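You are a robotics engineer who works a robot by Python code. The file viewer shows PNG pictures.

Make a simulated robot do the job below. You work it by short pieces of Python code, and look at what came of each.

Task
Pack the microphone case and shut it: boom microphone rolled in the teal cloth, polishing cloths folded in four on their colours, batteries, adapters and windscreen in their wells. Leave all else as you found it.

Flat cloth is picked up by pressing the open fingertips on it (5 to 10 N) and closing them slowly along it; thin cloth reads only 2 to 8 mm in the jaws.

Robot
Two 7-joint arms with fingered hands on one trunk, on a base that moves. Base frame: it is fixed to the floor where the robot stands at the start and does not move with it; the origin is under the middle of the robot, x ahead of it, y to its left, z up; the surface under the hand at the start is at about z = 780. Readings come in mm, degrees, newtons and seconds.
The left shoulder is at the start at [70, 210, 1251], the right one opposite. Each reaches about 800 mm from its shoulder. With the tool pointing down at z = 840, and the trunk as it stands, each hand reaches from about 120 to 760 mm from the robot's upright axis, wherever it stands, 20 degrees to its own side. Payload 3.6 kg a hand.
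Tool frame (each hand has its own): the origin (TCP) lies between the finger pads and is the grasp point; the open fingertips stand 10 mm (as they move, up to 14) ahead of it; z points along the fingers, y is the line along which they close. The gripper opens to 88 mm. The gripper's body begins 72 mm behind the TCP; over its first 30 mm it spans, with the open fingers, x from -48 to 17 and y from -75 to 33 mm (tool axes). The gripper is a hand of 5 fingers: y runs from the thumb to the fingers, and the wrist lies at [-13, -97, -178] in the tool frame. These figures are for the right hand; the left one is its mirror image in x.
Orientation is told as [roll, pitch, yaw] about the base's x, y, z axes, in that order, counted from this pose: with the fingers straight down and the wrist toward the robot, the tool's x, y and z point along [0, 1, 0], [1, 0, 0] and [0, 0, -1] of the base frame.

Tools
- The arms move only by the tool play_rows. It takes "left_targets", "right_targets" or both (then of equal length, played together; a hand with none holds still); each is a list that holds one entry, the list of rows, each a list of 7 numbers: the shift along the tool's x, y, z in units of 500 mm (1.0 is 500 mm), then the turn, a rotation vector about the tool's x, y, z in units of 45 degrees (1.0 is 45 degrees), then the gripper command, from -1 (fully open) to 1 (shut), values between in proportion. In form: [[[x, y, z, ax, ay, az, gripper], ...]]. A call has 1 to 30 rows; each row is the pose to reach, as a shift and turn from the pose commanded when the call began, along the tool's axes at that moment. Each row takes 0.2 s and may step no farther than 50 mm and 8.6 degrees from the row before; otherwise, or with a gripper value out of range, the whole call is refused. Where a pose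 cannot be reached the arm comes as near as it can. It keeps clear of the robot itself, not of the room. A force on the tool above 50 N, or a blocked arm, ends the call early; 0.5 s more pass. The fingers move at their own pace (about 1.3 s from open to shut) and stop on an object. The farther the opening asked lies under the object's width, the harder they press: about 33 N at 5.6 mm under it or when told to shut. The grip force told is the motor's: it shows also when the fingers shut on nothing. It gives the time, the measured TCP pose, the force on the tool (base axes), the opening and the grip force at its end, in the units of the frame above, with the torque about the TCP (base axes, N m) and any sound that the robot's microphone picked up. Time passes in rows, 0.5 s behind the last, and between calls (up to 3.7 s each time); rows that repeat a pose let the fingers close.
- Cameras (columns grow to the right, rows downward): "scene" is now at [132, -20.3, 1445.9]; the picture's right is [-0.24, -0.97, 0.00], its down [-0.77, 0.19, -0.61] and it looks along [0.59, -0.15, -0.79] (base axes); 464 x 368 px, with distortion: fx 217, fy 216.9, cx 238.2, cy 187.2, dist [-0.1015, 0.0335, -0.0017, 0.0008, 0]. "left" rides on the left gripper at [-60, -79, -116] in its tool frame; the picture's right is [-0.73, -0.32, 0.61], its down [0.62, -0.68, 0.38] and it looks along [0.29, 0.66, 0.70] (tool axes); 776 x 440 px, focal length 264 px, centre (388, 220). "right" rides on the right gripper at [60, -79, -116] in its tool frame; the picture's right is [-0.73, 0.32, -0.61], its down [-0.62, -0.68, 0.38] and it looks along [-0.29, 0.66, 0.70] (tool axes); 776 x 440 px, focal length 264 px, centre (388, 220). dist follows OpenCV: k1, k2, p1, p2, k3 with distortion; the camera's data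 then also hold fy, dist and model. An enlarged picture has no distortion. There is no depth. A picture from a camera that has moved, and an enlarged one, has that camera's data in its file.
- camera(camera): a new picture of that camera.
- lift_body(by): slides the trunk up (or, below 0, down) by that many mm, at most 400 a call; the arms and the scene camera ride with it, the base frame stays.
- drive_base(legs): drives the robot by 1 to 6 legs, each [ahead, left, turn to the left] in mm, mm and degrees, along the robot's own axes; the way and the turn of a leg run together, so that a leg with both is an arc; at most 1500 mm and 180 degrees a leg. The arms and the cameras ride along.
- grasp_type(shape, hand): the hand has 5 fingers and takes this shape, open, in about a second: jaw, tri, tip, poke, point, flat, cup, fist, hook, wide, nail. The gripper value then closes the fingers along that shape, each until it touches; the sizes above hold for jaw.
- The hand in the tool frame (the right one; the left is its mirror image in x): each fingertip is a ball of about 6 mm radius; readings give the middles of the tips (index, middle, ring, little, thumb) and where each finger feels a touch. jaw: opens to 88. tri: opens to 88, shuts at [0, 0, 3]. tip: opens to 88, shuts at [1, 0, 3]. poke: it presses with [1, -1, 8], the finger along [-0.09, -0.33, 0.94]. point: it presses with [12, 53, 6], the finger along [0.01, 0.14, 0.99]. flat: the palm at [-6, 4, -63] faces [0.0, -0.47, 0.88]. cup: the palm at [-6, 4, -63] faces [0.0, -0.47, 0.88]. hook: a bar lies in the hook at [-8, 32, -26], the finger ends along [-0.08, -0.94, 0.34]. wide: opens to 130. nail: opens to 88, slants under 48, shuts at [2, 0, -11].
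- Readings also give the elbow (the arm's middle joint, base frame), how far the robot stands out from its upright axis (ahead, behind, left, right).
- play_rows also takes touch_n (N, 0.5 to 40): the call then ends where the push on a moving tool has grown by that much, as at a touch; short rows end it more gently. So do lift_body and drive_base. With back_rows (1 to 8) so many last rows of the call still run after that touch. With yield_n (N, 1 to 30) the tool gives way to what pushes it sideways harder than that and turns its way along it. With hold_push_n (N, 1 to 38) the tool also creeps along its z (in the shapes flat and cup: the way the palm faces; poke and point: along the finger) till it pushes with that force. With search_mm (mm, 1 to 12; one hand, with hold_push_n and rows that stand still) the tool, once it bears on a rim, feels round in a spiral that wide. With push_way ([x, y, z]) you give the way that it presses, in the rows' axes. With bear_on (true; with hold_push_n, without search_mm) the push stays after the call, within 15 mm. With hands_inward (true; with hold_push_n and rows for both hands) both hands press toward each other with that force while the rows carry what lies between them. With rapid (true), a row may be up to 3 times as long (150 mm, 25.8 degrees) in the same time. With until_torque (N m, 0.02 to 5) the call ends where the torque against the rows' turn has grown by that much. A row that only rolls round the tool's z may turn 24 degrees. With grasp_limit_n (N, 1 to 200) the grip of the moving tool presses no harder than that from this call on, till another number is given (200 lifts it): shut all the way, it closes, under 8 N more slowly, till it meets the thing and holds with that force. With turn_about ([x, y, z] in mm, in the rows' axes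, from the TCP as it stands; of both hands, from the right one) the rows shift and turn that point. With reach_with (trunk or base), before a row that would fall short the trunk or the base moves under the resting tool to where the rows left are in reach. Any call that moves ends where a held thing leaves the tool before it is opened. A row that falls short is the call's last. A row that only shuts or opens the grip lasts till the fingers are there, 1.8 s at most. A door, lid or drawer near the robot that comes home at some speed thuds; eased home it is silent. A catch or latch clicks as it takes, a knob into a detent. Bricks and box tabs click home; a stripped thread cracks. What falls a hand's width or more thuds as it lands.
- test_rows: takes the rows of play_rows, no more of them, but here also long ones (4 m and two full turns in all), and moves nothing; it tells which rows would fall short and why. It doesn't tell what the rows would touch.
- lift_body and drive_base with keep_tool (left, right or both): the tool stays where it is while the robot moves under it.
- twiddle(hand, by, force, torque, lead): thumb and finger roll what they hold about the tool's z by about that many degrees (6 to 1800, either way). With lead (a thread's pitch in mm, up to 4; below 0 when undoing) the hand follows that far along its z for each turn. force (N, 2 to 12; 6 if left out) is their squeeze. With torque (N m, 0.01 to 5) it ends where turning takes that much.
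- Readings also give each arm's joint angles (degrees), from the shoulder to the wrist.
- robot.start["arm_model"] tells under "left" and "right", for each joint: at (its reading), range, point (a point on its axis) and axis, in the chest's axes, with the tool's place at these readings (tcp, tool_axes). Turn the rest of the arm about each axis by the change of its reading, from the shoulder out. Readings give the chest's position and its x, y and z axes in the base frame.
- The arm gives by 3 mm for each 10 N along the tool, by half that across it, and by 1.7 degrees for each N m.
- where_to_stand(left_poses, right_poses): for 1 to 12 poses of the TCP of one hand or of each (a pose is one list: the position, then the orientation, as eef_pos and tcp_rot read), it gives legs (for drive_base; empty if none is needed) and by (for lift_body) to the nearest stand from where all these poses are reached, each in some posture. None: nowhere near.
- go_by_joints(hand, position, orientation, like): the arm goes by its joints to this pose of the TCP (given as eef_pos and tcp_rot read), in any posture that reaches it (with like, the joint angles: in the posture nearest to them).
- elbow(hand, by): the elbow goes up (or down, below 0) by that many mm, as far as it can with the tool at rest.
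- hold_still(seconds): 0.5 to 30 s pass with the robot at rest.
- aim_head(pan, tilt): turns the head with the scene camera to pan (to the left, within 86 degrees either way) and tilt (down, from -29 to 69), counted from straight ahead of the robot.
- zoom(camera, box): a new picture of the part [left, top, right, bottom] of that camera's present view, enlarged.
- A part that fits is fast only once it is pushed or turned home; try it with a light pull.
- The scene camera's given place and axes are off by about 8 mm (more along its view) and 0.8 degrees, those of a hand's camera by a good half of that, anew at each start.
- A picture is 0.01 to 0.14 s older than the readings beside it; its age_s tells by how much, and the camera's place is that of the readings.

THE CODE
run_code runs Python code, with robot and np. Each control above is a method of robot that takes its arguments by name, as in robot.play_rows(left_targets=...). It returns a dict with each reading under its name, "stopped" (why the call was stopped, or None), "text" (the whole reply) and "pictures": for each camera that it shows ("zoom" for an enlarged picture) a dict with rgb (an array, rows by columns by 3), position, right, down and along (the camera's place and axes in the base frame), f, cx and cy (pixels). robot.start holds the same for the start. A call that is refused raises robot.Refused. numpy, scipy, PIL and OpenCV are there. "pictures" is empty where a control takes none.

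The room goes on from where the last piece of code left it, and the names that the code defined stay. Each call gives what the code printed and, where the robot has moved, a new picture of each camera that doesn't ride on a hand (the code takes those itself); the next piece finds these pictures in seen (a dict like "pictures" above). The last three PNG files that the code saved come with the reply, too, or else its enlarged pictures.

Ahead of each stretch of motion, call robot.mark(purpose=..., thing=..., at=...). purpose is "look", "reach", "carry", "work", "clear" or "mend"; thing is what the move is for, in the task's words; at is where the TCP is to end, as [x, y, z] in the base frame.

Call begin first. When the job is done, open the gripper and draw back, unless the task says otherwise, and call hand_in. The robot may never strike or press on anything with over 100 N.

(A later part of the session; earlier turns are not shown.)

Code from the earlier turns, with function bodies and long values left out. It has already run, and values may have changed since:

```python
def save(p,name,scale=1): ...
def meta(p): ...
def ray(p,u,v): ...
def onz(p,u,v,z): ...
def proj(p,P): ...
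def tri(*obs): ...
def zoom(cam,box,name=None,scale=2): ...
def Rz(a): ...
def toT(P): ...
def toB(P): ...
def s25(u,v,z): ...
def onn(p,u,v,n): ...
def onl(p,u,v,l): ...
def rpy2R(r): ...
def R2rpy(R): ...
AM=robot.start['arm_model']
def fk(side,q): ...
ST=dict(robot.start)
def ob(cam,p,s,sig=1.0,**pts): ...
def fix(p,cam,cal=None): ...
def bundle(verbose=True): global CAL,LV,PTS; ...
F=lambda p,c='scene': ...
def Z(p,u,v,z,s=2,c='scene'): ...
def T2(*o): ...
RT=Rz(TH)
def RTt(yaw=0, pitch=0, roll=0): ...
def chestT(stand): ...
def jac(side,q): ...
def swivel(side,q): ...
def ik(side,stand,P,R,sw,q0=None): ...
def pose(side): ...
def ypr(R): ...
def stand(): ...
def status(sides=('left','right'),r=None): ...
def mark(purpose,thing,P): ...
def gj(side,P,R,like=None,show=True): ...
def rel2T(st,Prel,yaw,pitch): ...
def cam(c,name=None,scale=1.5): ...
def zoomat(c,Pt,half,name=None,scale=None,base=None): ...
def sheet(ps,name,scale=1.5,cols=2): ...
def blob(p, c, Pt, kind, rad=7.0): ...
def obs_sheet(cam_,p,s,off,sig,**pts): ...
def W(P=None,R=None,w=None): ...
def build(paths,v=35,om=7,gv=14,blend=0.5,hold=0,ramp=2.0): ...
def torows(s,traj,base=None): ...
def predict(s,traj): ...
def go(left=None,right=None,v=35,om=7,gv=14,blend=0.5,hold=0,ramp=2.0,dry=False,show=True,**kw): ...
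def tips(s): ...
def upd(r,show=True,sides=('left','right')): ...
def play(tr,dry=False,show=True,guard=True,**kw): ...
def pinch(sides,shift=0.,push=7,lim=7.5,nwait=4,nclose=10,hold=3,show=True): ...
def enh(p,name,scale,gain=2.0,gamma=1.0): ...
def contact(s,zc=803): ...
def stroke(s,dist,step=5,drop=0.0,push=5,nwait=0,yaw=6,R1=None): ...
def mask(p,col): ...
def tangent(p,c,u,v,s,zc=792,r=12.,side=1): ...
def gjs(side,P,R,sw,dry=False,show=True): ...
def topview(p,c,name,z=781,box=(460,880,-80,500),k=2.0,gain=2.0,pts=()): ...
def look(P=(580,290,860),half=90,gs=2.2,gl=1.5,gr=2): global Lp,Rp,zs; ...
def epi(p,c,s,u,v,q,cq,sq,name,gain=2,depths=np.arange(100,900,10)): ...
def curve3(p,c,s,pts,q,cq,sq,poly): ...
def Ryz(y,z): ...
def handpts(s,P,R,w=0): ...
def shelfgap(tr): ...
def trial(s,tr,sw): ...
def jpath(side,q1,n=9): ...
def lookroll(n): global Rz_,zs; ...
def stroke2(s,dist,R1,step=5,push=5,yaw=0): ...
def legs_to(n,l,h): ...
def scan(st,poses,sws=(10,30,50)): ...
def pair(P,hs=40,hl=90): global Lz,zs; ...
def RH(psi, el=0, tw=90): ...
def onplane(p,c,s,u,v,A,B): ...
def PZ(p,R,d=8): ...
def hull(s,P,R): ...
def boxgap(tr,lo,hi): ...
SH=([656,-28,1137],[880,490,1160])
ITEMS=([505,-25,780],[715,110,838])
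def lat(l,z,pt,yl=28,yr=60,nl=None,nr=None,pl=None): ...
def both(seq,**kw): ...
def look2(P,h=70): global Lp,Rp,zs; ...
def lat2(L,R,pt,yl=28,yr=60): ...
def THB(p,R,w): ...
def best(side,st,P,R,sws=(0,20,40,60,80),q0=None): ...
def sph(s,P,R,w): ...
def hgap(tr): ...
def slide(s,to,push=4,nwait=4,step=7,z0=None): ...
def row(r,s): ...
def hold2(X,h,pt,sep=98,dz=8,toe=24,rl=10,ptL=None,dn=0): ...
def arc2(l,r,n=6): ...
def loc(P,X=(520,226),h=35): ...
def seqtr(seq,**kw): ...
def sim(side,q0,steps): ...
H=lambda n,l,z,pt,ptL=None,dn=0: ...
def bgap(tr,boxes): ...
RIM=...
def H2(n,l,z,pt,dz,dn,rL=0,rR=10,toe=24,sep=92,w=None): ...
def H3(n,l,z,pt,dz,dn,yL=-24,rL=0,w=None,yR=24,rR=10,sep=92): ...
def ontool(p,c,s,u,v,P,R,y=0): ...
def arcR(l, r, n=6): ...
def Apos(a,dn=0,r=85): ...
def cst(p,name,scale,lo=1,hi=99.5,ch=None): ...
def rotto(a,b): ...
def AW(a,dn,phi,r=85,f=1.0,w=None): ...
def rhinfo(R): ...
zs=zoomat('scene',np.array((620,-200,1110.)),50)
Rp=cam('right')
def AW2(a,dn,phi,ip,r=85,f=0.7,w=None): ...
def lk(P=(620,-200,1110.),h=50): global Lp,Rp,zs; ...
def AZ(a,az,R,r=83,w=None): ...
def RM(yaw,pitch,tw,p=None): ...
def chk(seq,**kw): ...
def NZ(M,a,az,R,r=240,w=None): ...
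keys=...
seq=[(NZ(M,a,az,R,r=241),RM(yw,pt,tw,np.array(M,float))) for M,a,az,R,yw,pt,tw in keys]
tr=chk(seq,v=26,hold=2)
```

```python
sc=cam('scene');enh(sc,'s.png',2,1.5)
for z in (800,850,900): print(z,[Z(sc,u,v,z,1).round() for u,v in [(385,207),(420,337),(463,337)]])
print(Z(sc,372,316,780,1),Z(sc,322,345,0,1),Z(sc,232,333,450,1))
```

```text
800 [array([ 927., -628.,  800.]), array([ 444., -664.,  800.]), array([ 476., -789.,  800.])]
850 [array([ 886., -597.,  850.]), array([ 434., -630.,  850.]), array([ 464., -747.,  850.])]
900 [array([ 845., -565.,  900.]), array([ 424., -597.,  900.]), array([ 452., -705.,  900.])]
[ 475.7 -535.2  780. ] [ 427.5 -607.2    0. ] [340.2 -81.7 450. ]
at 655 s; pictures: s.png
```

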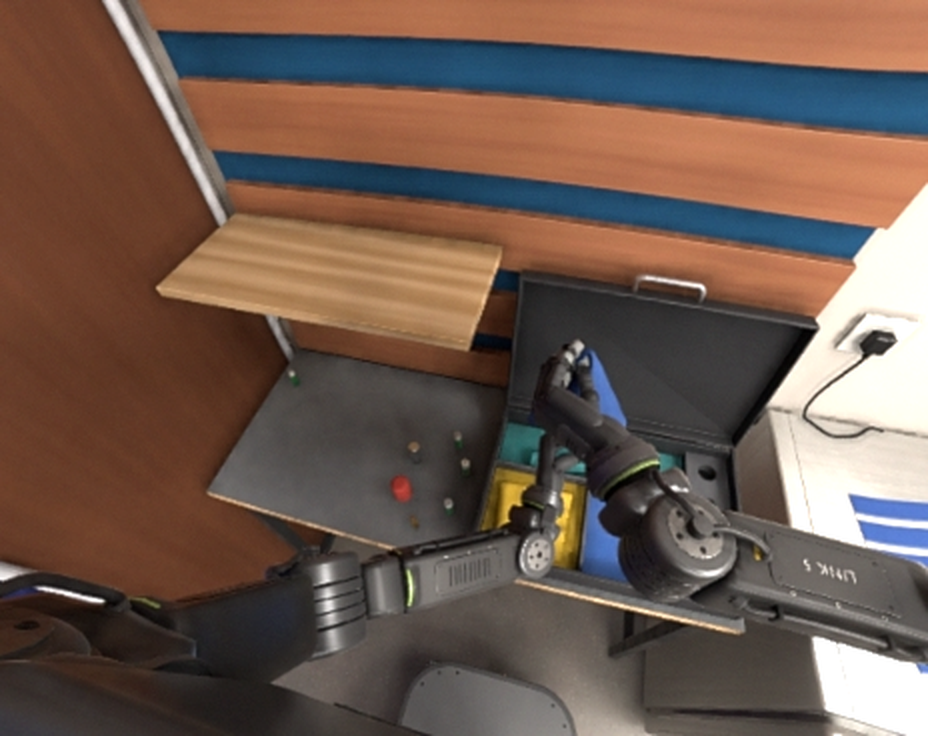

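```python
CAB=((425,-1200,0),(880,-600,885))
def simv(side,st,q0,ways,v=35):
    keep=dict(ST);
    try:
        b=toB([st[0],st[1],0]);ST['robot x, y, heading']=[b[0],b[1],st[2]-18.7];ST['chest position']=[0,0,st[3]]
        q=np.array(q0,float);c,Rc_=chestT(stand());res=[]
        for w in ways:
            p,Rm,pts=fk(side,q);ST[side+'_joint angles']=q;ST[side+'_eef_pos']=toB(c+Rc_@p);ST[side+'_tcp_rot']=R2rpy(RT@Rc_@Rm)
            o=predict(side,build({side:[w]},v=v)[side]);q=o[-1,5:];res.append((o[:,4].max(),o[-1,:4],q,o))
    finally: ST.clear();ST.update(keep)
    return res
def rep(side,res):
    rg=np.array(AM[side]['range'])
    for e,E,q,o in res: print('  ',side[0],'err %.1f'%e,'marg',np.minimum(o[:,5:]-rg[:,0],rg[:,1]-o[:,5:]).min().round(),E.round(),q.round())
def mir(w,l0):
    S=np.diag([1,-1,1.]);P=w[0].copy();P[1]=l0-P[1];return (P,S@w[1]@np.diag([-1,1,1.]),w[2])
def HB(n,l,z,pt,dn=0,dz=14,sep=92,yL=-24,yR=24,rL=-10,rR=0,w=None):
    # blue: right = fold pinch (higher by dz), left = corner pinch (farther by dn)
    X=np.array([n,l,z],float);d=np.array([dn,np.sqrt(sep**2+14**2-dn**2-dz**2),-dz])/2
    a=PZ(X+d,RTt(yL,pt,rL),4);b=PZ(X-d,RTt(yR,pt,rR),4)
    return (a[0],a[1],w),(b[0],b[1],w)
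rec=[HB(466,-365,1102,50),HB(466,-365,1060,45),HB(512,-365,1005,40),HB(650,-365,925,30),HB(705,-365,898,24),HB(553,-365,829,16,dz=3)]
Lw=[PZ((625,-235,1030),RH(-60,-10,30),4),PZ((610,-240,935),RH(-60,-20,20),4),PZ((660,-295,850),RH(-55,-35,5),4),W((560,-280,930),RTt(-30,55,0)),W((430,-340,870),RTt(-10,55,0)),W((468,-352,838),RTt(-10,55,0))]+[r[0] for r in rec]
Rw=[RM(30,76,-90,np.array((450,-390,1040.))),RM(35,70,-90,np.array((430,-400,925.))),RM(38,56,0,np.array((482,-455,862.)))]+[r[1] for r in rec]
for st in [(110,-300,-15,1260),(90,-330,0,1280),(110,-280,-25,1280)]:
    print(st);rep('left',simv('left',st,ST['left_joint angles'],Lw));rep('right',simv('right',st,ST['right_joint angles'],Rw))
```

```text
(110, -300, -15, 1260)
   l err 0.0 marg 26.0 [ 345.  128. 1106.   89.] [ 11.  63. -53. 110.  71.  49.   9.]
   l err 0.0 marg 32.0 [ 346.  111. 1083.   93.] [ 12.  58. -60.  97.  57.  49.   9.]
   l err 0.0 marg 33.0 [ 384.   48. 1046.   83.] [ 23.  44. -65.  79.  48.  34.   4.]
   l err 0.0 marg 24.0 [187.  36. 995.  32.] [-23.  28. -22. 120.  89.  17. -74.]
   l err 0.0 marg 24.0 [ 98. -52. 989. -37.] [-32.   8. -42. 105.  60.  51. -70.]
   l err 0.0 marg 29.0 [132. -73. 972. -26.] [-25.   6. -40.  96.  61.  51. -66.]
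   l err 75.9 marg 5.0 [  72.  -70. 1000.  -24.] [ -38.    2.  -24.  139.  100.    4. -106.]
   l err 55.0 marg 4.0 [ 211.   54. 1002.   18.] [-18.  34. -45. 140. 110.  42. -99.]
   l err 0.0 marg 1.0 [ 274.   73. 1019.   40.] [  -7.   42.  -43.  143.  146.   51. -114.]
   l err 0.0 marg 1.0 [ 414.   61. 1083.   74.] [ 34.  50. -69. 113. 163.  43. -93.]
   l err 0.0 marg 0.0 [ 508.    6. 1194.  112.] [  78.   42. -121.   98.  164.   40.  -55.]
   l err 0.0 marg 0.0 [ 495.    4. 1151.  108.] [  68.   41. -126.  114.  162.   60.  -56.]
   r err 0.0 marg 5.0 [ 205. -804. 1173.   91.] [ 62.  60. -98. 135. -17.   3.  -9.]
   r err 0.0 marg 10.0 [ 198. -789. 1130.   93.] [ 49.  57. -98. 120. -20.  15. -16.]
   r err 0.0 marg 25.0 [ 127. -735. 1040.   77.] [ 12.  47. -66.  98.  36.  31.  -2.]
   r err 42.5 marg 1.0 [  73. -539.  957.    4.] [-14.   7. -16. 143.  41. -41. -27.]
   r err 23.8 marg 0.0 [  53. -508.  960.   -3.] [-19.   3. -16. 144.  34. -48. -29.]
   r err 0.0 marg 2.0 [  82. -493.  956.   -7.] [-14.  -1. -17. 136.  27. -52. -28.]
   r err 0.0 marg 10.0 [ 212. -497.  967.   -5.] [ 10.  -7. -16.  99.  25. -49. -30.]
   r err 0.0 marg 13.0 [ 272. -498.  992.   -4.] [ 22. -10. -15.  80.  23. -48. -30.]
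   r err 0.0 marg 13.0 [ 136. -491.  954.   -7.] [ -4.  -4. -18. 103.  18. -52. -29.]
(90, -330, 0, 1280)
   l err 0.0 marg 25.0 [ 290.   87. 1092.   79.] [ 32.  47. -68.  92.  56.  43.  27.]
   l err 0.0 marg 34.0 [ 298.   67. 1078.   85.] [ 33.  42. -76.  78.  44.  47.  26.]
   l err 0.0 marg 34.0 [ 350.  -14. 1062.   83.] [ 40.  25. -83.  53.  35.  42.  24.]
   l err 0.0 marg 38.0 [145. -16. 990.  26.] [ -8.  22. -30. 106.  55.   5. -40.]
   l err 0.0 marg 25.0 [  23. -124. 1004.  -38.] [-31.   2. -35.  99.  41.  33. -53.]
   l err 0.0 marg 23.0 [  68. -137.  987.  -28.] [-22.  -0. -35.  88.  41.  35. -50.]
   l err 21.6 marg 1.0 [  41. -201. 1008.  -28.] [-29. -14. -16. 143.  37. -42. -43.]
   l err 2.9 marg 0.0 [  31. -207. 1014.  -30.] [-31. -15. -15. 144.  30. -47. -40.]
   l err 0.0 marg 2.0 [  75. -209.  998.  -26.] [-22. -16. -10. 131.  30. -48. -40.]
   l err 0.0 marg 6.0 [ 220. -205.  990.  -20.] [  6. -16.  -1.  96.  28. -47. -38.]
   l err 0.0 marg 7.0 [ 284. -199. 1010.  -18.] [ 19. -15.   2.  77.  25. -46. -36.]
   l err 0.0 marg 5.0 [ 149. -215.  987.  -27.] [ -8. -18.  -2. 100.  19. -50. -36.]
   r err 0.0 marg 3.0 [ 233. -819. 1172.   89.] [ 30.  70. -73. 139. -42.  -2.   8.]
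   r err 0.0 marg 6.0 [ 197. -797. 1114.   84.] [  7.  61. -59. 122. -45.  14.  -1.]
   r err 0.0 marg 23.0 [ 104. -709. 1029.   59.] [-18.  36. -28.  99.   6.  29.  15.]
   r err 69.0 marg 6.0 [  59. -623. 1001.   14.] [-25.  17. -15. 138.  29. -10. -18.]
   r err 34.7 marg 1.0 [  32. -559. 1001.   -2.] [-30.   4. -11. 143.  30. -29. -28.]
   r err 0.0 marg 2.0 [  70. -526.  986.   -7.] [-22.  -2.  -8. 138.  22. -44. -25.]
   r err 0.0 marg 7.0 [ 211. -521.  977.   -3.] [  4.  -3.  -6. 104.  22. -45. -26.]
   r err 0.0 marg 19.0 [ 273. -518.  995.   -2.] [ 16.  -4.  -5.  86.  21. -46. -26.]
   r err 0.0 marg 19.0 [ 137. -515.  974.   -8.] [-10.  -4.  -7. 106.  15. -47. -25.]
(110, -280, -25, 1280)
   l err 0.0 marg 20.0 [ 393.  127. 1146.  102.] [ -2.  68. -48. 111.  75.  61.   5.]
   l err 0.0 marg 21.0 [ 386.  108. 1111.  104.] [ -0.  61. -54.  97.  63.  57.   3.]
   l err 0.0 marg 25.0 [ 411.   49. 1068.   89.] [ 13.  49. -59.  80.  55.  40.  -3.]
   l err 0.0 marg 25.0 [ 286.   86. 1050.   55.] [-22.  42. -33. 119.  90.  42. -66.]
   l err 0.0 marg 13.0 [175. -26. 999. -28.] [-26.  13. -48. 101.  69.  68. -72.]
   l err 0.0 marg 14.0 [202. -49. 986. -17.] [-20.  11. -46.  91.  71.  66. -67.]
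   l err 77.3 marg 7.0 [ 317.   59. 1034.   23.] [ -9.  41. -61. 137.  89.  67. -83.]
   l err 40.4 marg 1.0 [ 365.   72. 1060.   38.] [  1.  49. -71. 143. 107.  74. -88.]
   l err 0.0 marg 1.0 [ 396.   87. 1093.   62.] [  7.  57. -65. 143. 131.  69. -88.]
   l err 0.0 marg 2.0 [ 439.   63. 1104.   77.] [ 21.  56. -60. 115. 155.  46. -85.]
   l err 0.0 marg 1.0 [ 502.   31. 1156.   96.] [ 51.  55. -91. 102. 163.  40. -71.]
   l err 0.0 marg 1.0 [ 474.   33. 1114.   90.] [ 39.  52. -96. 115. 156.  58. -69.]
   r err 0.0 marg 8.0 [ 172. -778. 1183.   91.] [  65.   50. -101.  125.  -17.   12.   -8.]
   r err 0.0 marg 20.0 [ 171. -759. 1140.   93.] [  55.   46. -104.  109.  -20.   23.  -15.]
   r err 0.0 marg 35.0 [ 120. -705. 1054.   79.] [ 27.  39. -80.  87.  31.  35.   7.]
   r err 4.8 marg 1.0 [  59. -571.  982.   16.] [ -4.  17. -30. 143.  27. -43.  -8.]
   r err 0.0 marg 2.0 [  45. -570.  983.   15.] [ -6.  18. -31. 140.  25. -44.  -8.]
   r err 0.0 marg 5.0 [  80. -568.  980.   16.] [  0.  15. -33. 127.  26. -41. -11.]
   r err 0.0 marg 19.0 [ 212. -556. 1006.   19.] [ 23.   3. -38.  86.  32. -37. -16.]
   r err 0.0 marg 19.0 [ 274. -543. 1042.   21.] [ 34.  -4. -40.  64.  37. -34. -21.]
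   r err 0.0 marg 20.0 [ 144. -555.  983.   18.] [ 10.   8. -41.  92.  23. -42. -12.]
at 655 s; pictures: none, as the robot has not moved
```

```python
lg=legs_to(105,-335,-5);print(lg)
mark('carry','blue polishing cloth',(570,-375,1228));upd(robot.drive_base(legs=[lg]));print(ST['stopped']);status();print(stand())
PR,RR=pose('right');Mp=PR+4*RR[:,2];PL,RL=pose('left');print(Mp,PL,rhinfo(RL))
keys=[((535,-385,1205),42,-12,RH(-56,2,66),8,88,-93),((490,-392,1178),66,20,RH(-58,-6,46),20,82,-92),((455,-398,1155),86,40,RH(-60,-12,30),30,78,-90)]
seq=[(NZ(M,a,az,R,r=241),RM(yw,pt,tw,np.array(M,float))) for M,a,az,R,yw,pt,tw in keys]
tr=chk(seq,v=28,hold=2);print(bgap(tr,RIM+[SH,CAB]))
print([round(np.linalg.norm(a[0]+4*a[1][:,2]-b[0]-4*b[1][:,2])) for a,b in zip(tr['left'],tr['right'])])
print(predict('right',tr['right'])[::3].round());print([s[0][0].round() for s in seq])
```

```text
[-26.70693853296938, -171.57064757563478, -4.899999999999999]
 t=657.3 L P [ 625.8 -441.3 1003.9] ypr [  36.     5.1 -100.1] w 6.4 gf 10.1 F [ 0.3 -0.2  0.6] elb [ 311. -153. 1111.] sw 34 q [20, 4, -66, 56, 74, 56, 47]
 t=657.3 R P [ 564.1 -378.7 1229. ] ypr [ 84.8  -5.1 -94. ] w 0.1 gf 10.1 F [ 0.1 -0.2 -1.1] elb [ 327. -744. 1223.] sw 67 q [46, 40, -83, 134, -34, -53, -15]
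None
 t=657.3 L P [ 625.8 -441.3 1003.9] ypr [  36.     5.1 -100.1] w 6.4 gf 10.1 F [ 0.3 -0.2  0.6] elb [ 311. -153. 1111.] sw 34 q [20, 4, -66, 56, 74, 56, 47]
 t=657.3 R P [ 564.1 -378.7 1229. ] ypr [ 84.8  -5.1 -94. ] w 0.1 gf 10.1 F [ 0.1 -0.2 -1.1] elb [ 327. -744. 1223.] sw 67 q [46, 40, -83, 134, -34, -53, -15]
(np.float64(108.70706476628982), np.float64(-338.93963189615), -5.0, 1395.4)
[ 568.1 -379.1 1229.3] [ 625.8 -441.3 1003.9] [-55.  10.  85.]
n 15 hgap (105, 0, (15, 15))
  left err 0.0 elb [ 318.   89. 1222.   85.] q [ 27.  54. -65.  97.  60.  44.  22.] qmin [ 20.   5. -66.  53.  60.  44.  22.] qmax [ 29.  54. -65.  97.  74.  55.  46.]
  right err 0.0 elb [ 234. -826. 1273.   85.] q [ 37.  65. -81. 138. -37.  -2.   1.] qmin [ 37.  41. -85. 135. -37. -52. -14.] qmax [ 45.  65. -81. 139. -33.  -2.   1.]
{'left': (64.3, 0.0, 0.0, 14.0), 'right': (222.2, 12.0, 7.0, 15.0)}
[239, 235, 235, 237, 232, 230, 233, 237, 236, 234, 236, 239, 241, 241, 241]
[[ 325. -748. 1223.   67.    0.   45.   41.  -83.  135.  -34.  -52.  -14.]
 [ 295. -786. 1245.   74.    0.   45.   51.  -84.  137.  -33.  -35.   -7.]
 [ 270. -808. 1261.   80.    0.   44.   58.  -85.  139.  -34.  -22.   -4.]
 [ 248. -821. 1271.   84.    0.   40.   62.  -83.  139.  -36.  -10.   -1.]
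 [ 234. -826. 1273.   85.    0.   37.   65.  -81.  138.  -37.   -2.    1.]]
[array([ 691., -415., 1026.]), array([ 695., -313., 1080.]), array([ 637., -240., 1139.])]
at 658 s; pictures: scene
```

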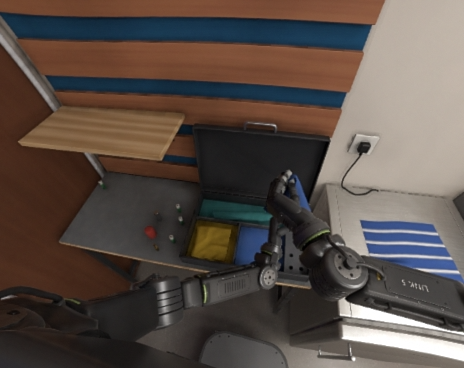

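```python
mark('work','blue polishing cloth',seq[-1][0][0]);play(tr);status();Mp=np.array(keys[-1][0],float)
lk((520,-340,1090),95)
```

```text
extra {'left_mean force': [-0.16, -0.22, 0.07], 'right_mean force': [0.02, 0.41, -0.07]}
 t=662.2 L P [ 637.1 -238.6 1137.6] ypr [ 10.9  58.  -67.5] w 6.4 gf 10.1 F [ 0.3  0.2 -0.1] elb [ 312.   86. 1218.] sw 84 q [26, 54, -64, 97, 59, 44, 23]
 t=662.2 R P [ 453.6 -398.1 1153.7] ypr [119.9  -0.  -78.1] w 0.1 gf 9.8 F [-0.7  0.7 -1. ] elb [ 230. -828. 1269.] sw 85 q [35, 65, -79, 137, -36, -2, -1]
 t=662.2 L P [ 637.1 -238.6 1137.6] ypr [ 10.9  58.  -67.5] w 6.4 gf 10.1 F [ 0.3  0.2 -0.1] elb [ 312.   86. 1218.] sw 84 q [26, 54, -64, 97, 59, 44, 23]
 t=662.2 R P [ 453.6 -398.1 1153.7] ypr [119.9  -0.  -78.1] w 0.1 gf 9.8 F [-0.7  0.7 -1. ] elb [ 230. -828. 1269.] sw 85 q [35, 65, -79, 137, -36, -2, -1]
at 662 s; pictures: scene, s.png, l.png, r.png
```

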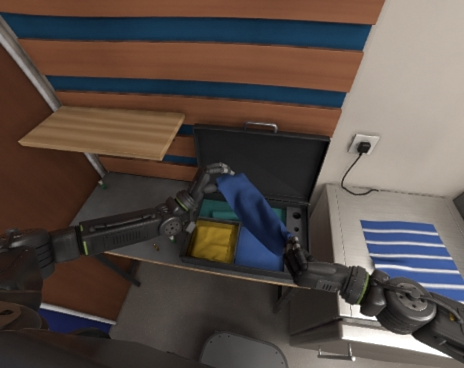

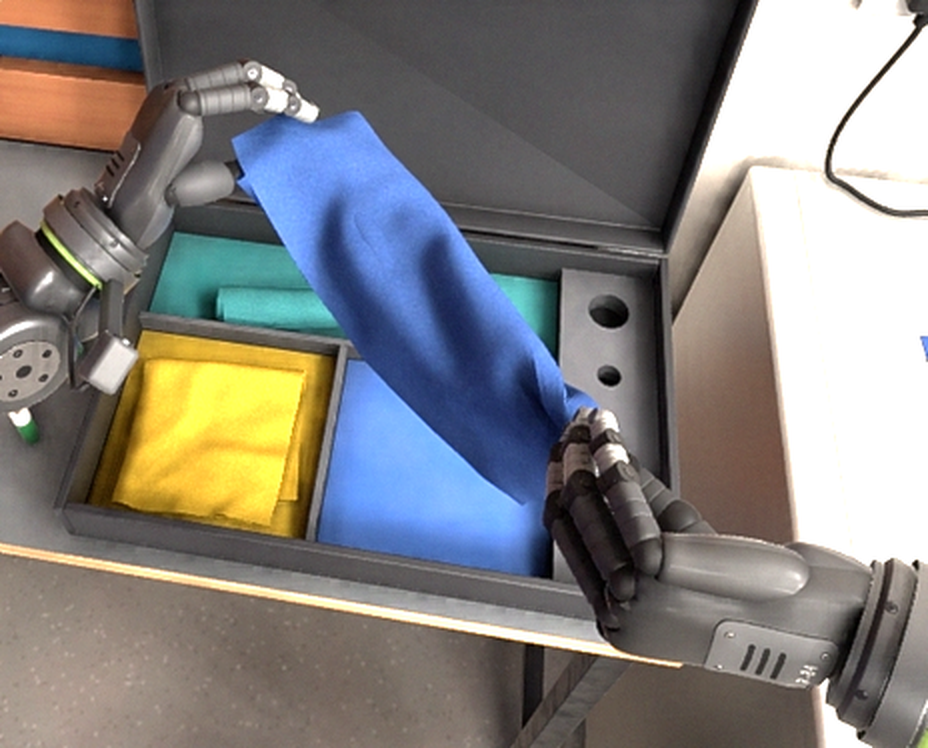

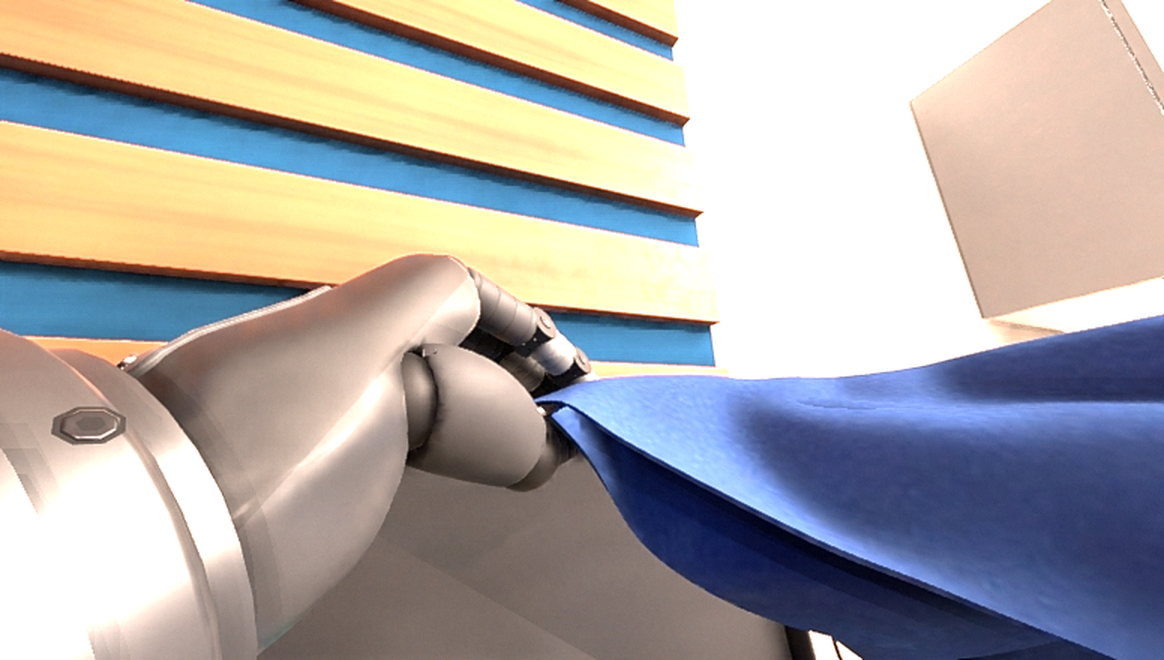

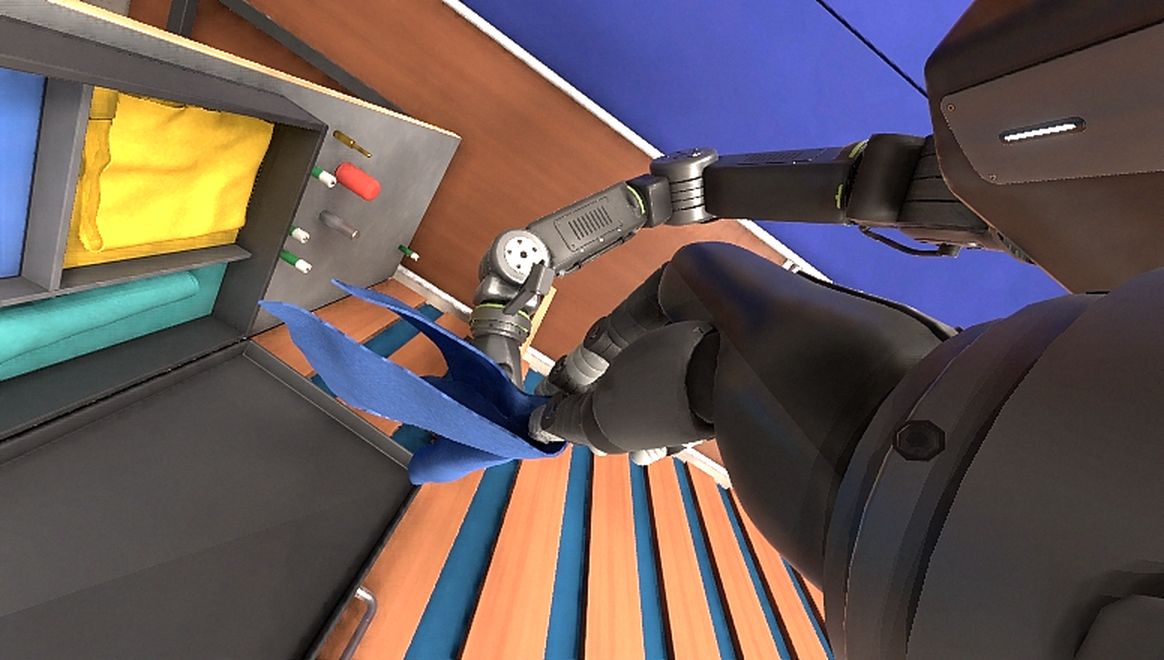

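```python
A,e=T2((zs,'scene',2,522,503),(Rp,'right',1.5,332,282));print(A,e,np.linalg.norm(A-Mp))
o,d=ray(fix(Rp,'right'),260/1.5,302/1.5);o=toT(o);d=RT.T@d
for t in range(130,220,10):
    X=o+t*d;print(t,X.round(),round(np.linalg.norm(X-Mp)),(X-A).round(),(proj(fix(zs,'scene'),toB(X))*2).round())
z2=zoomat('scene',A,25);enh(z2,'s.png',2,2.2)
rz=zoom('right',[150,160,400,330]);enh(rz,'r.png',1.5,2.4)
```

```text
[ 467.8 -383.7 1047.2] [2.4, 2.4] 109.51928854160997
130 [ 451. -442. 1062.] 103 [-17. -58.  14.] [642. 538.]
140 [ 457. -435. 1057.] 104 [-11. -51.  10.] [625. 528.]
150 [ 462. -427. 1053.] 107 [ -6. -44.   6.] [610. 519.]
160 [ 468. -420. 1048.] 110 [ -0. -37.   1.] [594. 509.]
170 [ 473. -413. 1044.] 114 [  5. -30.  -3.] [579. 500.]
180 [ 479. -406. 1039.] 118 [ 11. -23.  -8.] [565. 492.]
190 [ 484. -399. 1035.] 124 [ 16. -15. -12.] [551. 483.]
200 [ 490. -392. 1030.] 129 [ 22.  -8. -17.] [537. 475.]
210 [ 495. -385. 1026.] 136 [ 27.  -1. -21.] [524. 467.]
at 662 s; pictures: s.png, r.png
```

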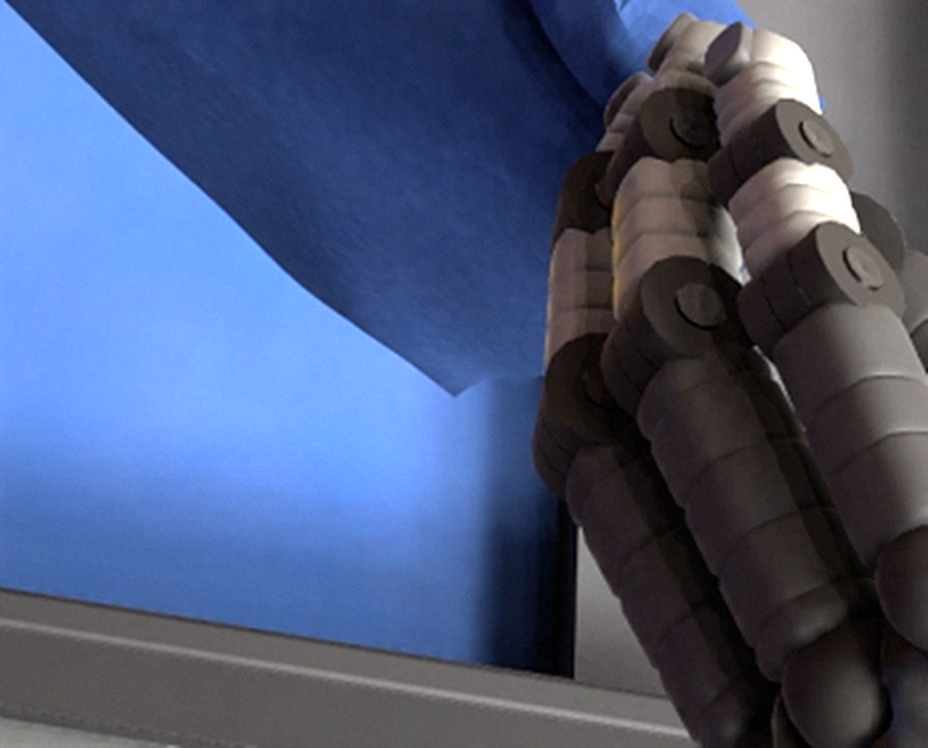

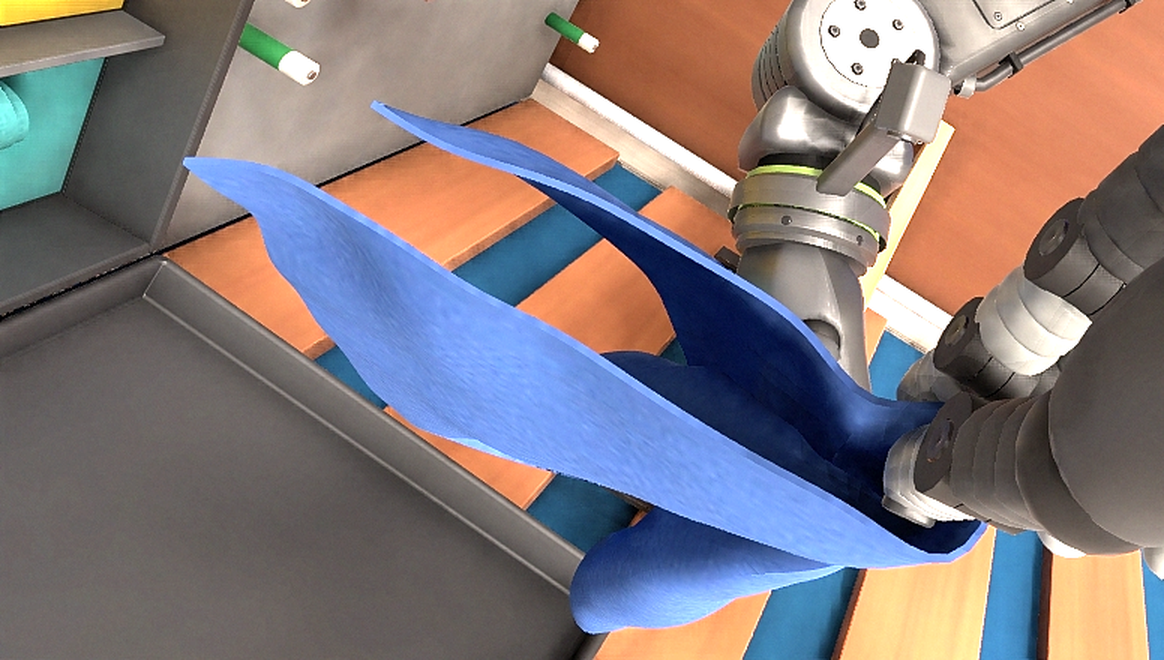

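```python
mark('carry','blue polishing cloth',(442,-346,942))
upd(robot.lift_body(by=-105));print(stand())
M=np.array((442,-346,944.))
seq=[(NZ(M,87,33,RH(-62,-16,24),r=241),RM(27,74,-88,M))]
tr=chk(seq,v=28,hold=2);print(bgap(tr,RIM+[SH,CAB,ITEMS]))
print([round(np.linalg.norm(a[0]+4*a[1][:,2]-b[0]-4*b[1][:,2])) for a,b in zip(tr['left'],tr['right'])],seq[0][0][0])
lay=[]
for M_,tw,pt,r,a,R in [((460,-383,930),-70,70,241,86,RH(-62,-20,18)),((476,-415,912),-48,65,240,85,RH(-62,-24,14)),((487,-436,888),-30,60,238,84,RH(-60,-28,10)),((492,-446,867),-15,56,232,84,RH(-60,-32,6))]:
    lay.append((NZ(M_,a,34,R,r=r),RM(28,pt,tw,np.array(M_,float))))
tr2=chk(seq+lay,v=28,hold=2);print(bgap(tr2,RIM+[SH,CAB,ITEMS]),[x[0][0].round() for x in lay])
```

```text
t=664.1 L P [ 636.  -238.6 1031.5] ypr [ 10.9  58.  -67.4] w 6.4 gf 9.8 F [-0.2 -0.1 -0.4] elb [ 318.   88. 1117.] sw 85 q [27, 54, -66, 96, 60, 45, 22]
 t=664.1 R P [ 453.8 -398.2 1049.9] ypr [119.8  -0.  -78.2] w 0.1 gf 10.6 F [ 0.4  0.1 -1. ] elb [ 232. -829. 1167.] sw 85 q [36, 65, -80, 137, -51, -2, 14]
(np.float64(108.67500346723126), np.float64(-338.84491086837545), -5.0, 1292.1)
n 9 hgap (180, 6, (15, 1))
  left err 0.0 elb [ 337.   53. 1093.   94.] q [ 30.  46. -75.  70.  45.  59.  35.] qmin [ 27.  46. -75.  70.  45.  45.  23.] qmax [ 30.  54. -66.  96.  60.  59.  35.]
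  right err 0.0 elb [ 230. -773. 1088.   68.] q [ 22.  49. -81. 123. -59.  -7.  11.] qmin [ 22.  49. -83. 123. -59.  -7.  11.] qmax [ 36.  64. -81. 137. -51.  -3.  14.]
{'left': (-0.5, 6.0, 1.0, 14.0), 'right': (105.7, 6.0, 0.0, 0.0)}
[238, 239, 239, 239, 240, 241, 241, 241, 241] [ 642.  -211.5  932.5]
n 19 hgap (181, 4, (15, 1))
  left err 0.0 elb [ 392.  -58. 1067.   87.] q [ 39.  23. -83.  41.  32.  54.  29.] qmin [ 27.  23. -83.  41.  32.  46.  23.] qmax [ 39.  53. -66.  95.  59.  58.  34.]
  right err 0.0 elb [  79. -663. 1016.   34.] q [-20.  24. -23.  99. -25.  26.  24.] qmin [-20.  24. -83.  99. -64.  -7.  11.] qmax [ 36.  64. -23. 137. -25.  28.  24.]
{'left': (-9.2, 8.0, 1.0, 14.0), 'right': (16.3, 16.0, 0.0, 4.0)} [array([ 658., -245.,  915.]), array([ 672., -278.,  893.]), array([ 681., -301.,  865.]), array([ 682., -314.,  845.])]
at 664 s; pictures: scene
```

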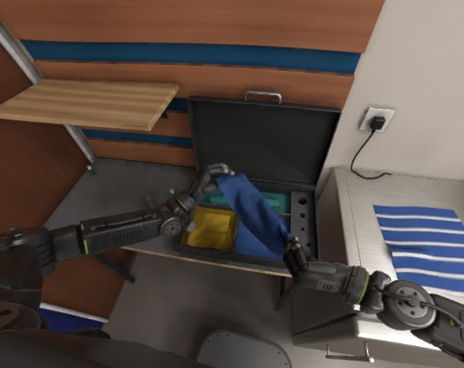

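```python
seq=[(NZ(M,90,34,RH(-62,-32,26),r=241),RM(27,74,-88,M))]
tr=chk(seq,v=28,hold=2);print(bgap(tr,RIM+[SH,CAB,ITEMS]))
lay=[]
for M_,tw,pt,r,a,R in [((460,-383,930),-70,70,241,90,RH(-62,-36,22)),((476,-415,912),-48,65,240,90,RH(-62,-39,18)),((487,-436,888),-30,60,238,90,RH(-60,-42,14)),((492,-446,867),-15,56,232,90,RH(-60,-45,10))]:
    lay.append((NZ(M_,a,36,R,r=r),RM(28,pt,tw,np.array(M_,float))))
tr2=chk(seq+lay,v=28,hold=2);print(bgap(tr2,RIM+[SH,CAB,ITEMS]),[x[0][0].round() for x in lay])
```

```text
n 9 hgap (177, 5, (15, 6))
  left err 0.0 elb [ 327.   95. 1134.   96.] q [ 32.  57. -74.  89.  50.  35.  28.] qmin [ 27.  54. -74.  89.  50.  35.  22.] qmax [ 32.  57. -66.  96.  60.  44.  28.]
  right err 0.0 elb [ 230. -773. 1088.   68.] q [ 22.  49. -81. 123. -59.  -7.  11.] qmin [ 22.  49. -83. 123. -59.  -7.  11.] qmax [ 36.  64. -81. 137. -51.  -3.  14.]
{'left': (69.7, 6.0, 1.0, 14.0), 'right': (105.7, 6.0, 0.0, 0.0)}
n 19 hgap (178, 4, (15, 6))
  left err 0.0 elb [ 391.    7. 1100.   88.] q [ 43.  36. -84.  69.  38.  26.  25.] qmin [ 27.  36. -84.  69.  38.  26.  22.] qmax [ 43.  56. -66.  96.  60.  44.  28.]
  right err 0.0 elb [  79. -663. 1016.   34.] q [-20.  24. -23.  99. -25.  26.  24.] qmin [-20.  24. -83.  99. -64.  -7.  11.] qmax [ 36.  64. -23. 137. -25.  28.  24.]
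{'left': (42.2, 16.0, 4.0, 4.0), 'right': (16.3, 16.0, 0.0, 4.0)} [array([ 653., -238.,  932.]), array([ 669., -271.,  915.]), array([ 678., -294.,  891.]), array([ 678., -307.,  870.])]
at 664 s; pictures: none, as the robot has not moved
```

```python
mark('carry','blue polishing cloth',seq[0][1][0]);play(tr);Mp=M.copy()
lk((520,-310,880),75)
```

```text
extra {'left_mean force': [-0.22, -0.01, -0.39], 'right_mean force': [0.23, 0.67, -0.61]}
 t=666.5 L P [ 640.9 -206.9  944.8] ypr [-19.6  49.6 -35.2] w 6.4 gf 9.8 F [-0.4  1.2 -1.1] elb [ 326.   95. 1133.] sw 95 q [32, 56, -74, 88, 49, 35, 29]
 t=666.5 R P [ 437.7 -349.4  944.4] ypr [116.8   1.9 -73.8] w 0.1 gf 9.8 F [-0.1 -0.7  0.3] elb [ 227. -770. 1085.] sw 67 q [21, 49, -80, 123, -58, -6, 10]
at 667 s; pictures: scene, s.png, l.png, r.png
```

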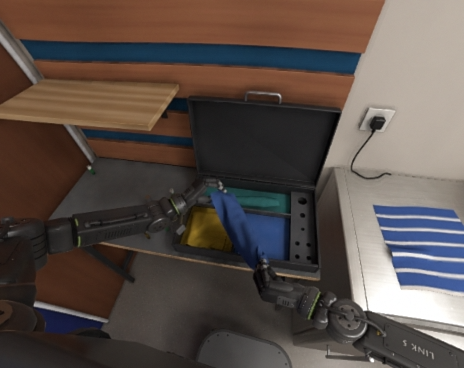

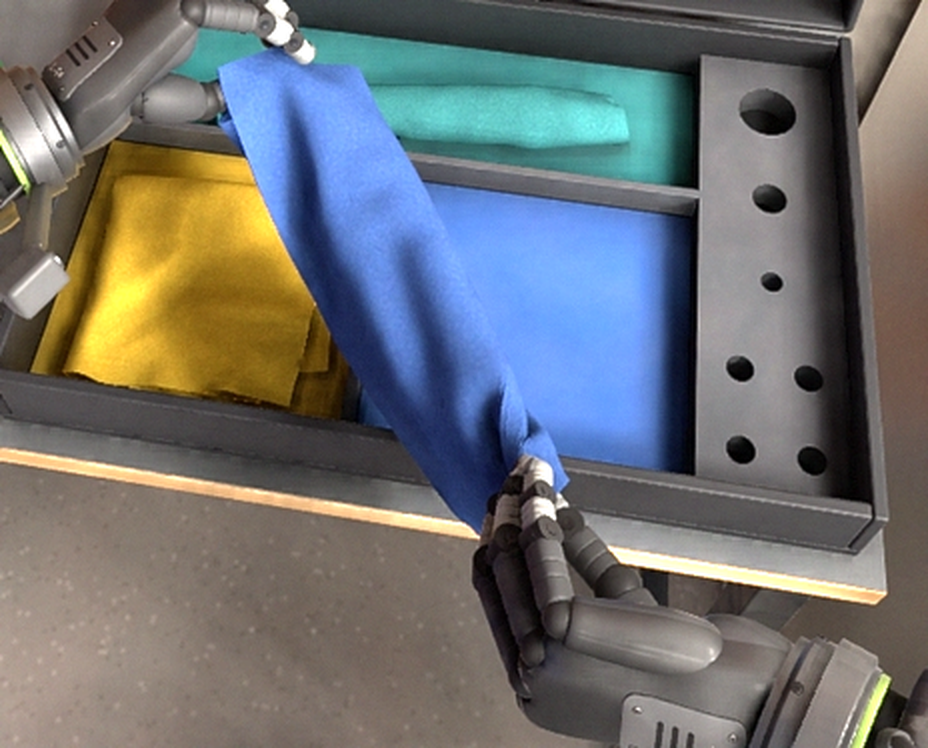

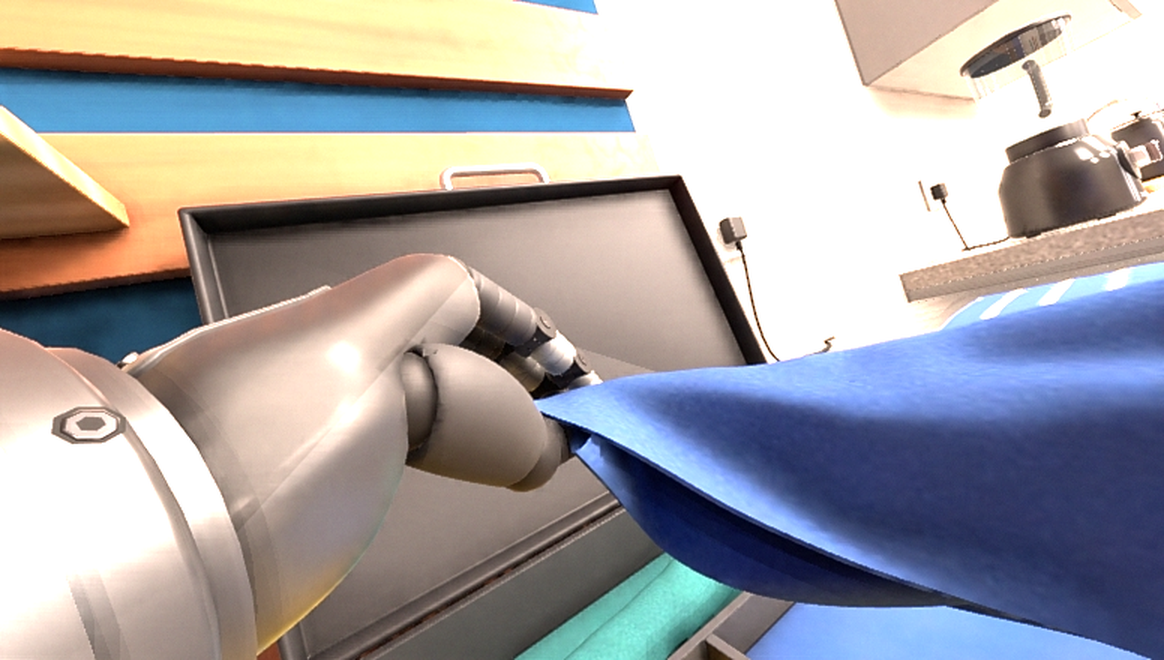

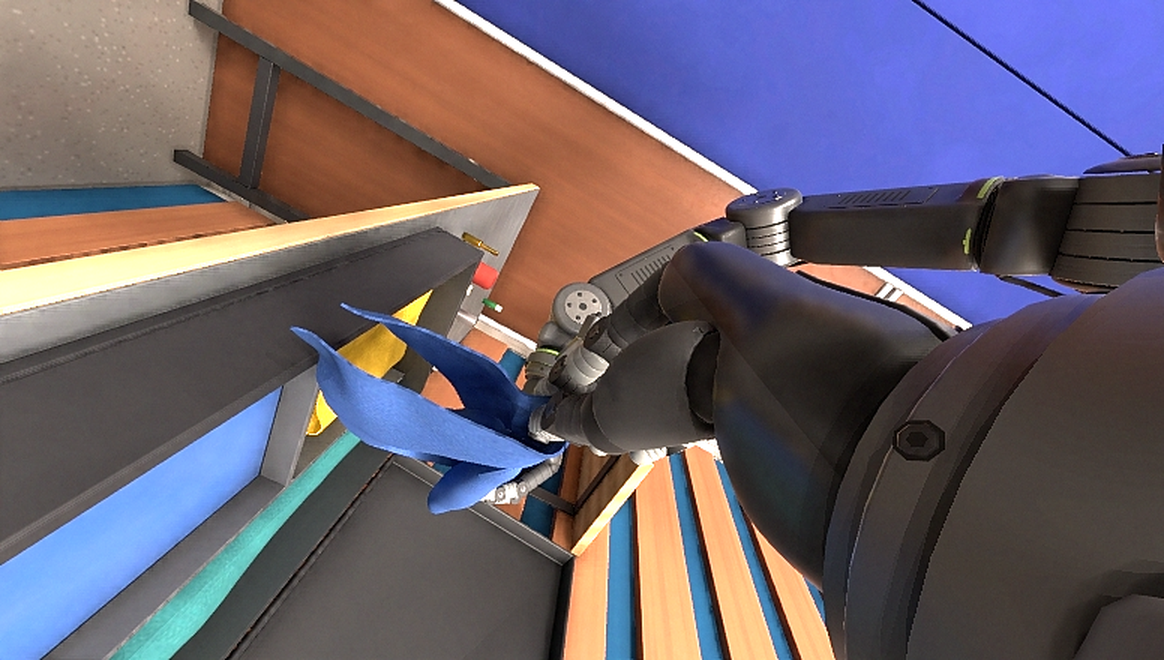

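```python
def onsph(p,c,u,v,s,C,r):
    o,d=ray(fix(p,c),u/s,v/s);o=toT(o);d=RT.T@d;b=d@(o-C);q=b*b-((o-C)@(o-C)-r*r)
    return o+d*(-b+np.sqrt(max(q,0))),o+d*(-b-np.sqrt(max(q,0)))
PR,RR=pose('right');Mp=PR+4*RR[:,2];print(Mp)
for nm,uv,r in [('A',(341,304),109.5),('D',(291,328),118)]:
    X=onsph(Rp,'right',*uv,1.5,Mp,r);print(nm,X[0].round(),X[1].round(),(proj(fix(zs,'scene'),toB(X[0]))*2).round())
print([Z(zs,u,v,837).round() for u,v in [(620,470),(620,482),(385,428),(385,440)]])
```

```text
[ 441.1 -347.6  943.3]
A [ 460. -327.  837.] [ 390. -428.  890.] [477. 519.]
D [ 471. -342.  829.] [ 389. -439.  890.] [510. 507.]
[array([ 495., -394.,  837.]), array([ 489., -394.,  837.]), array([ 497., -276.,  837.]), array([ 491., -277.,  837.])]
at 667 s; pictures: none, as the robot has not moved
```

```python
lay=[]
for M_,tw,pt,r,a,R in [((449,-362,938),-80,72,240,90,RH(-62,-34,24)),((461,-385,929),-68,70,240,90,RH(-62,-36,22)),((476,-415,911),-48,65,239,90,RH(-62,-39,18)),((487,-436,888),-30,60,237,90,RH(-60,-42,14)),((492,-446,868),-15,56,232,90,RH(-60,-45,10))]:
    lay.append((NZ(M_,a,35,R,r=r),RM(28,pt,tw,np.array(M_,float))))
tr2=chk(lay,v=16,hold=2);print(bgap(tr2,RIM+[SH,CAB,ITEMS]))
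mark('work','blue polishing cloth',lay[-1][1][0]);play(tr2);status()
lk((530,-360,840),70)
```

```text
n 15 hgap (181, 0, (15, 6))
  left err 0.0 elb [ 392.    5. 1099.   86.] q [ 43.  36. -83.  69.  38.  25.  25.] qmin [ 32.  36. -83.  69.  38.  25.  24.] qmax [ 43.  56. -73.  88.  49.  34.  29.]
  right err 0.0 elb [  81. -667. 1017.   36.] q [-19.  25. -24.  99. -22.  25.  22.] qmin [-19.  25. -75.  99. -61.  -3.  10.] qmax [ 17.  49. -24. 122. -22.  28.  22.]
{'left': (43.2, 12.0, 4.0, 4.0), 'right': (17.3, 12.0, 0.0, 4.0)}
  extra {'left_mean force': [0.37, -0.09, -0.35], 'right_mean force': [0.31, -0.36, -0.07]}
 t=670.3 L P [ 680.6 -310.7  871.6] ypr [-45.7  43.9 -10. ] w 6.4 gf 10.0 F [-0.3 -0.2  0.1] elb [ 390.    2. 1098.] sw 86 q [42, 36, -82, 69, 36, 25, 26]
 t=670.3 R P [ 488.6 -447.5  869.9] ypr [ 53.5  53.  -20.9] w 0.1 gf 10.3 F [-0.2  0.3  0.3] elb [  80. -668. 1015.] sw 36 q [-19, 25, -24, 100, -22, 25, 22]
 t=670.3 L P [ 680.6 -310.7  871.6] ypr [-45.7  43.9 -10. ] w 6.4 gf 10.0 F [-0.3 -0.2  0.1] elb [ 390.    2. 1098.] sw 86 q [42, 36, -82, 69, 36, 25, 26]
 t=670.3 R P [ 488.6 -447.5  869.9] ypr [ 53.5  53.  -20.9] w 0.1 gf 10.3 F [-0.2  0.3  0.3] elb [  80. -668. 1015.] sw 36 q [-19, 25, -24, 100, -22, 25, 22]
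at 670 s; pictures: scene, s.png, l.png, r.png
```

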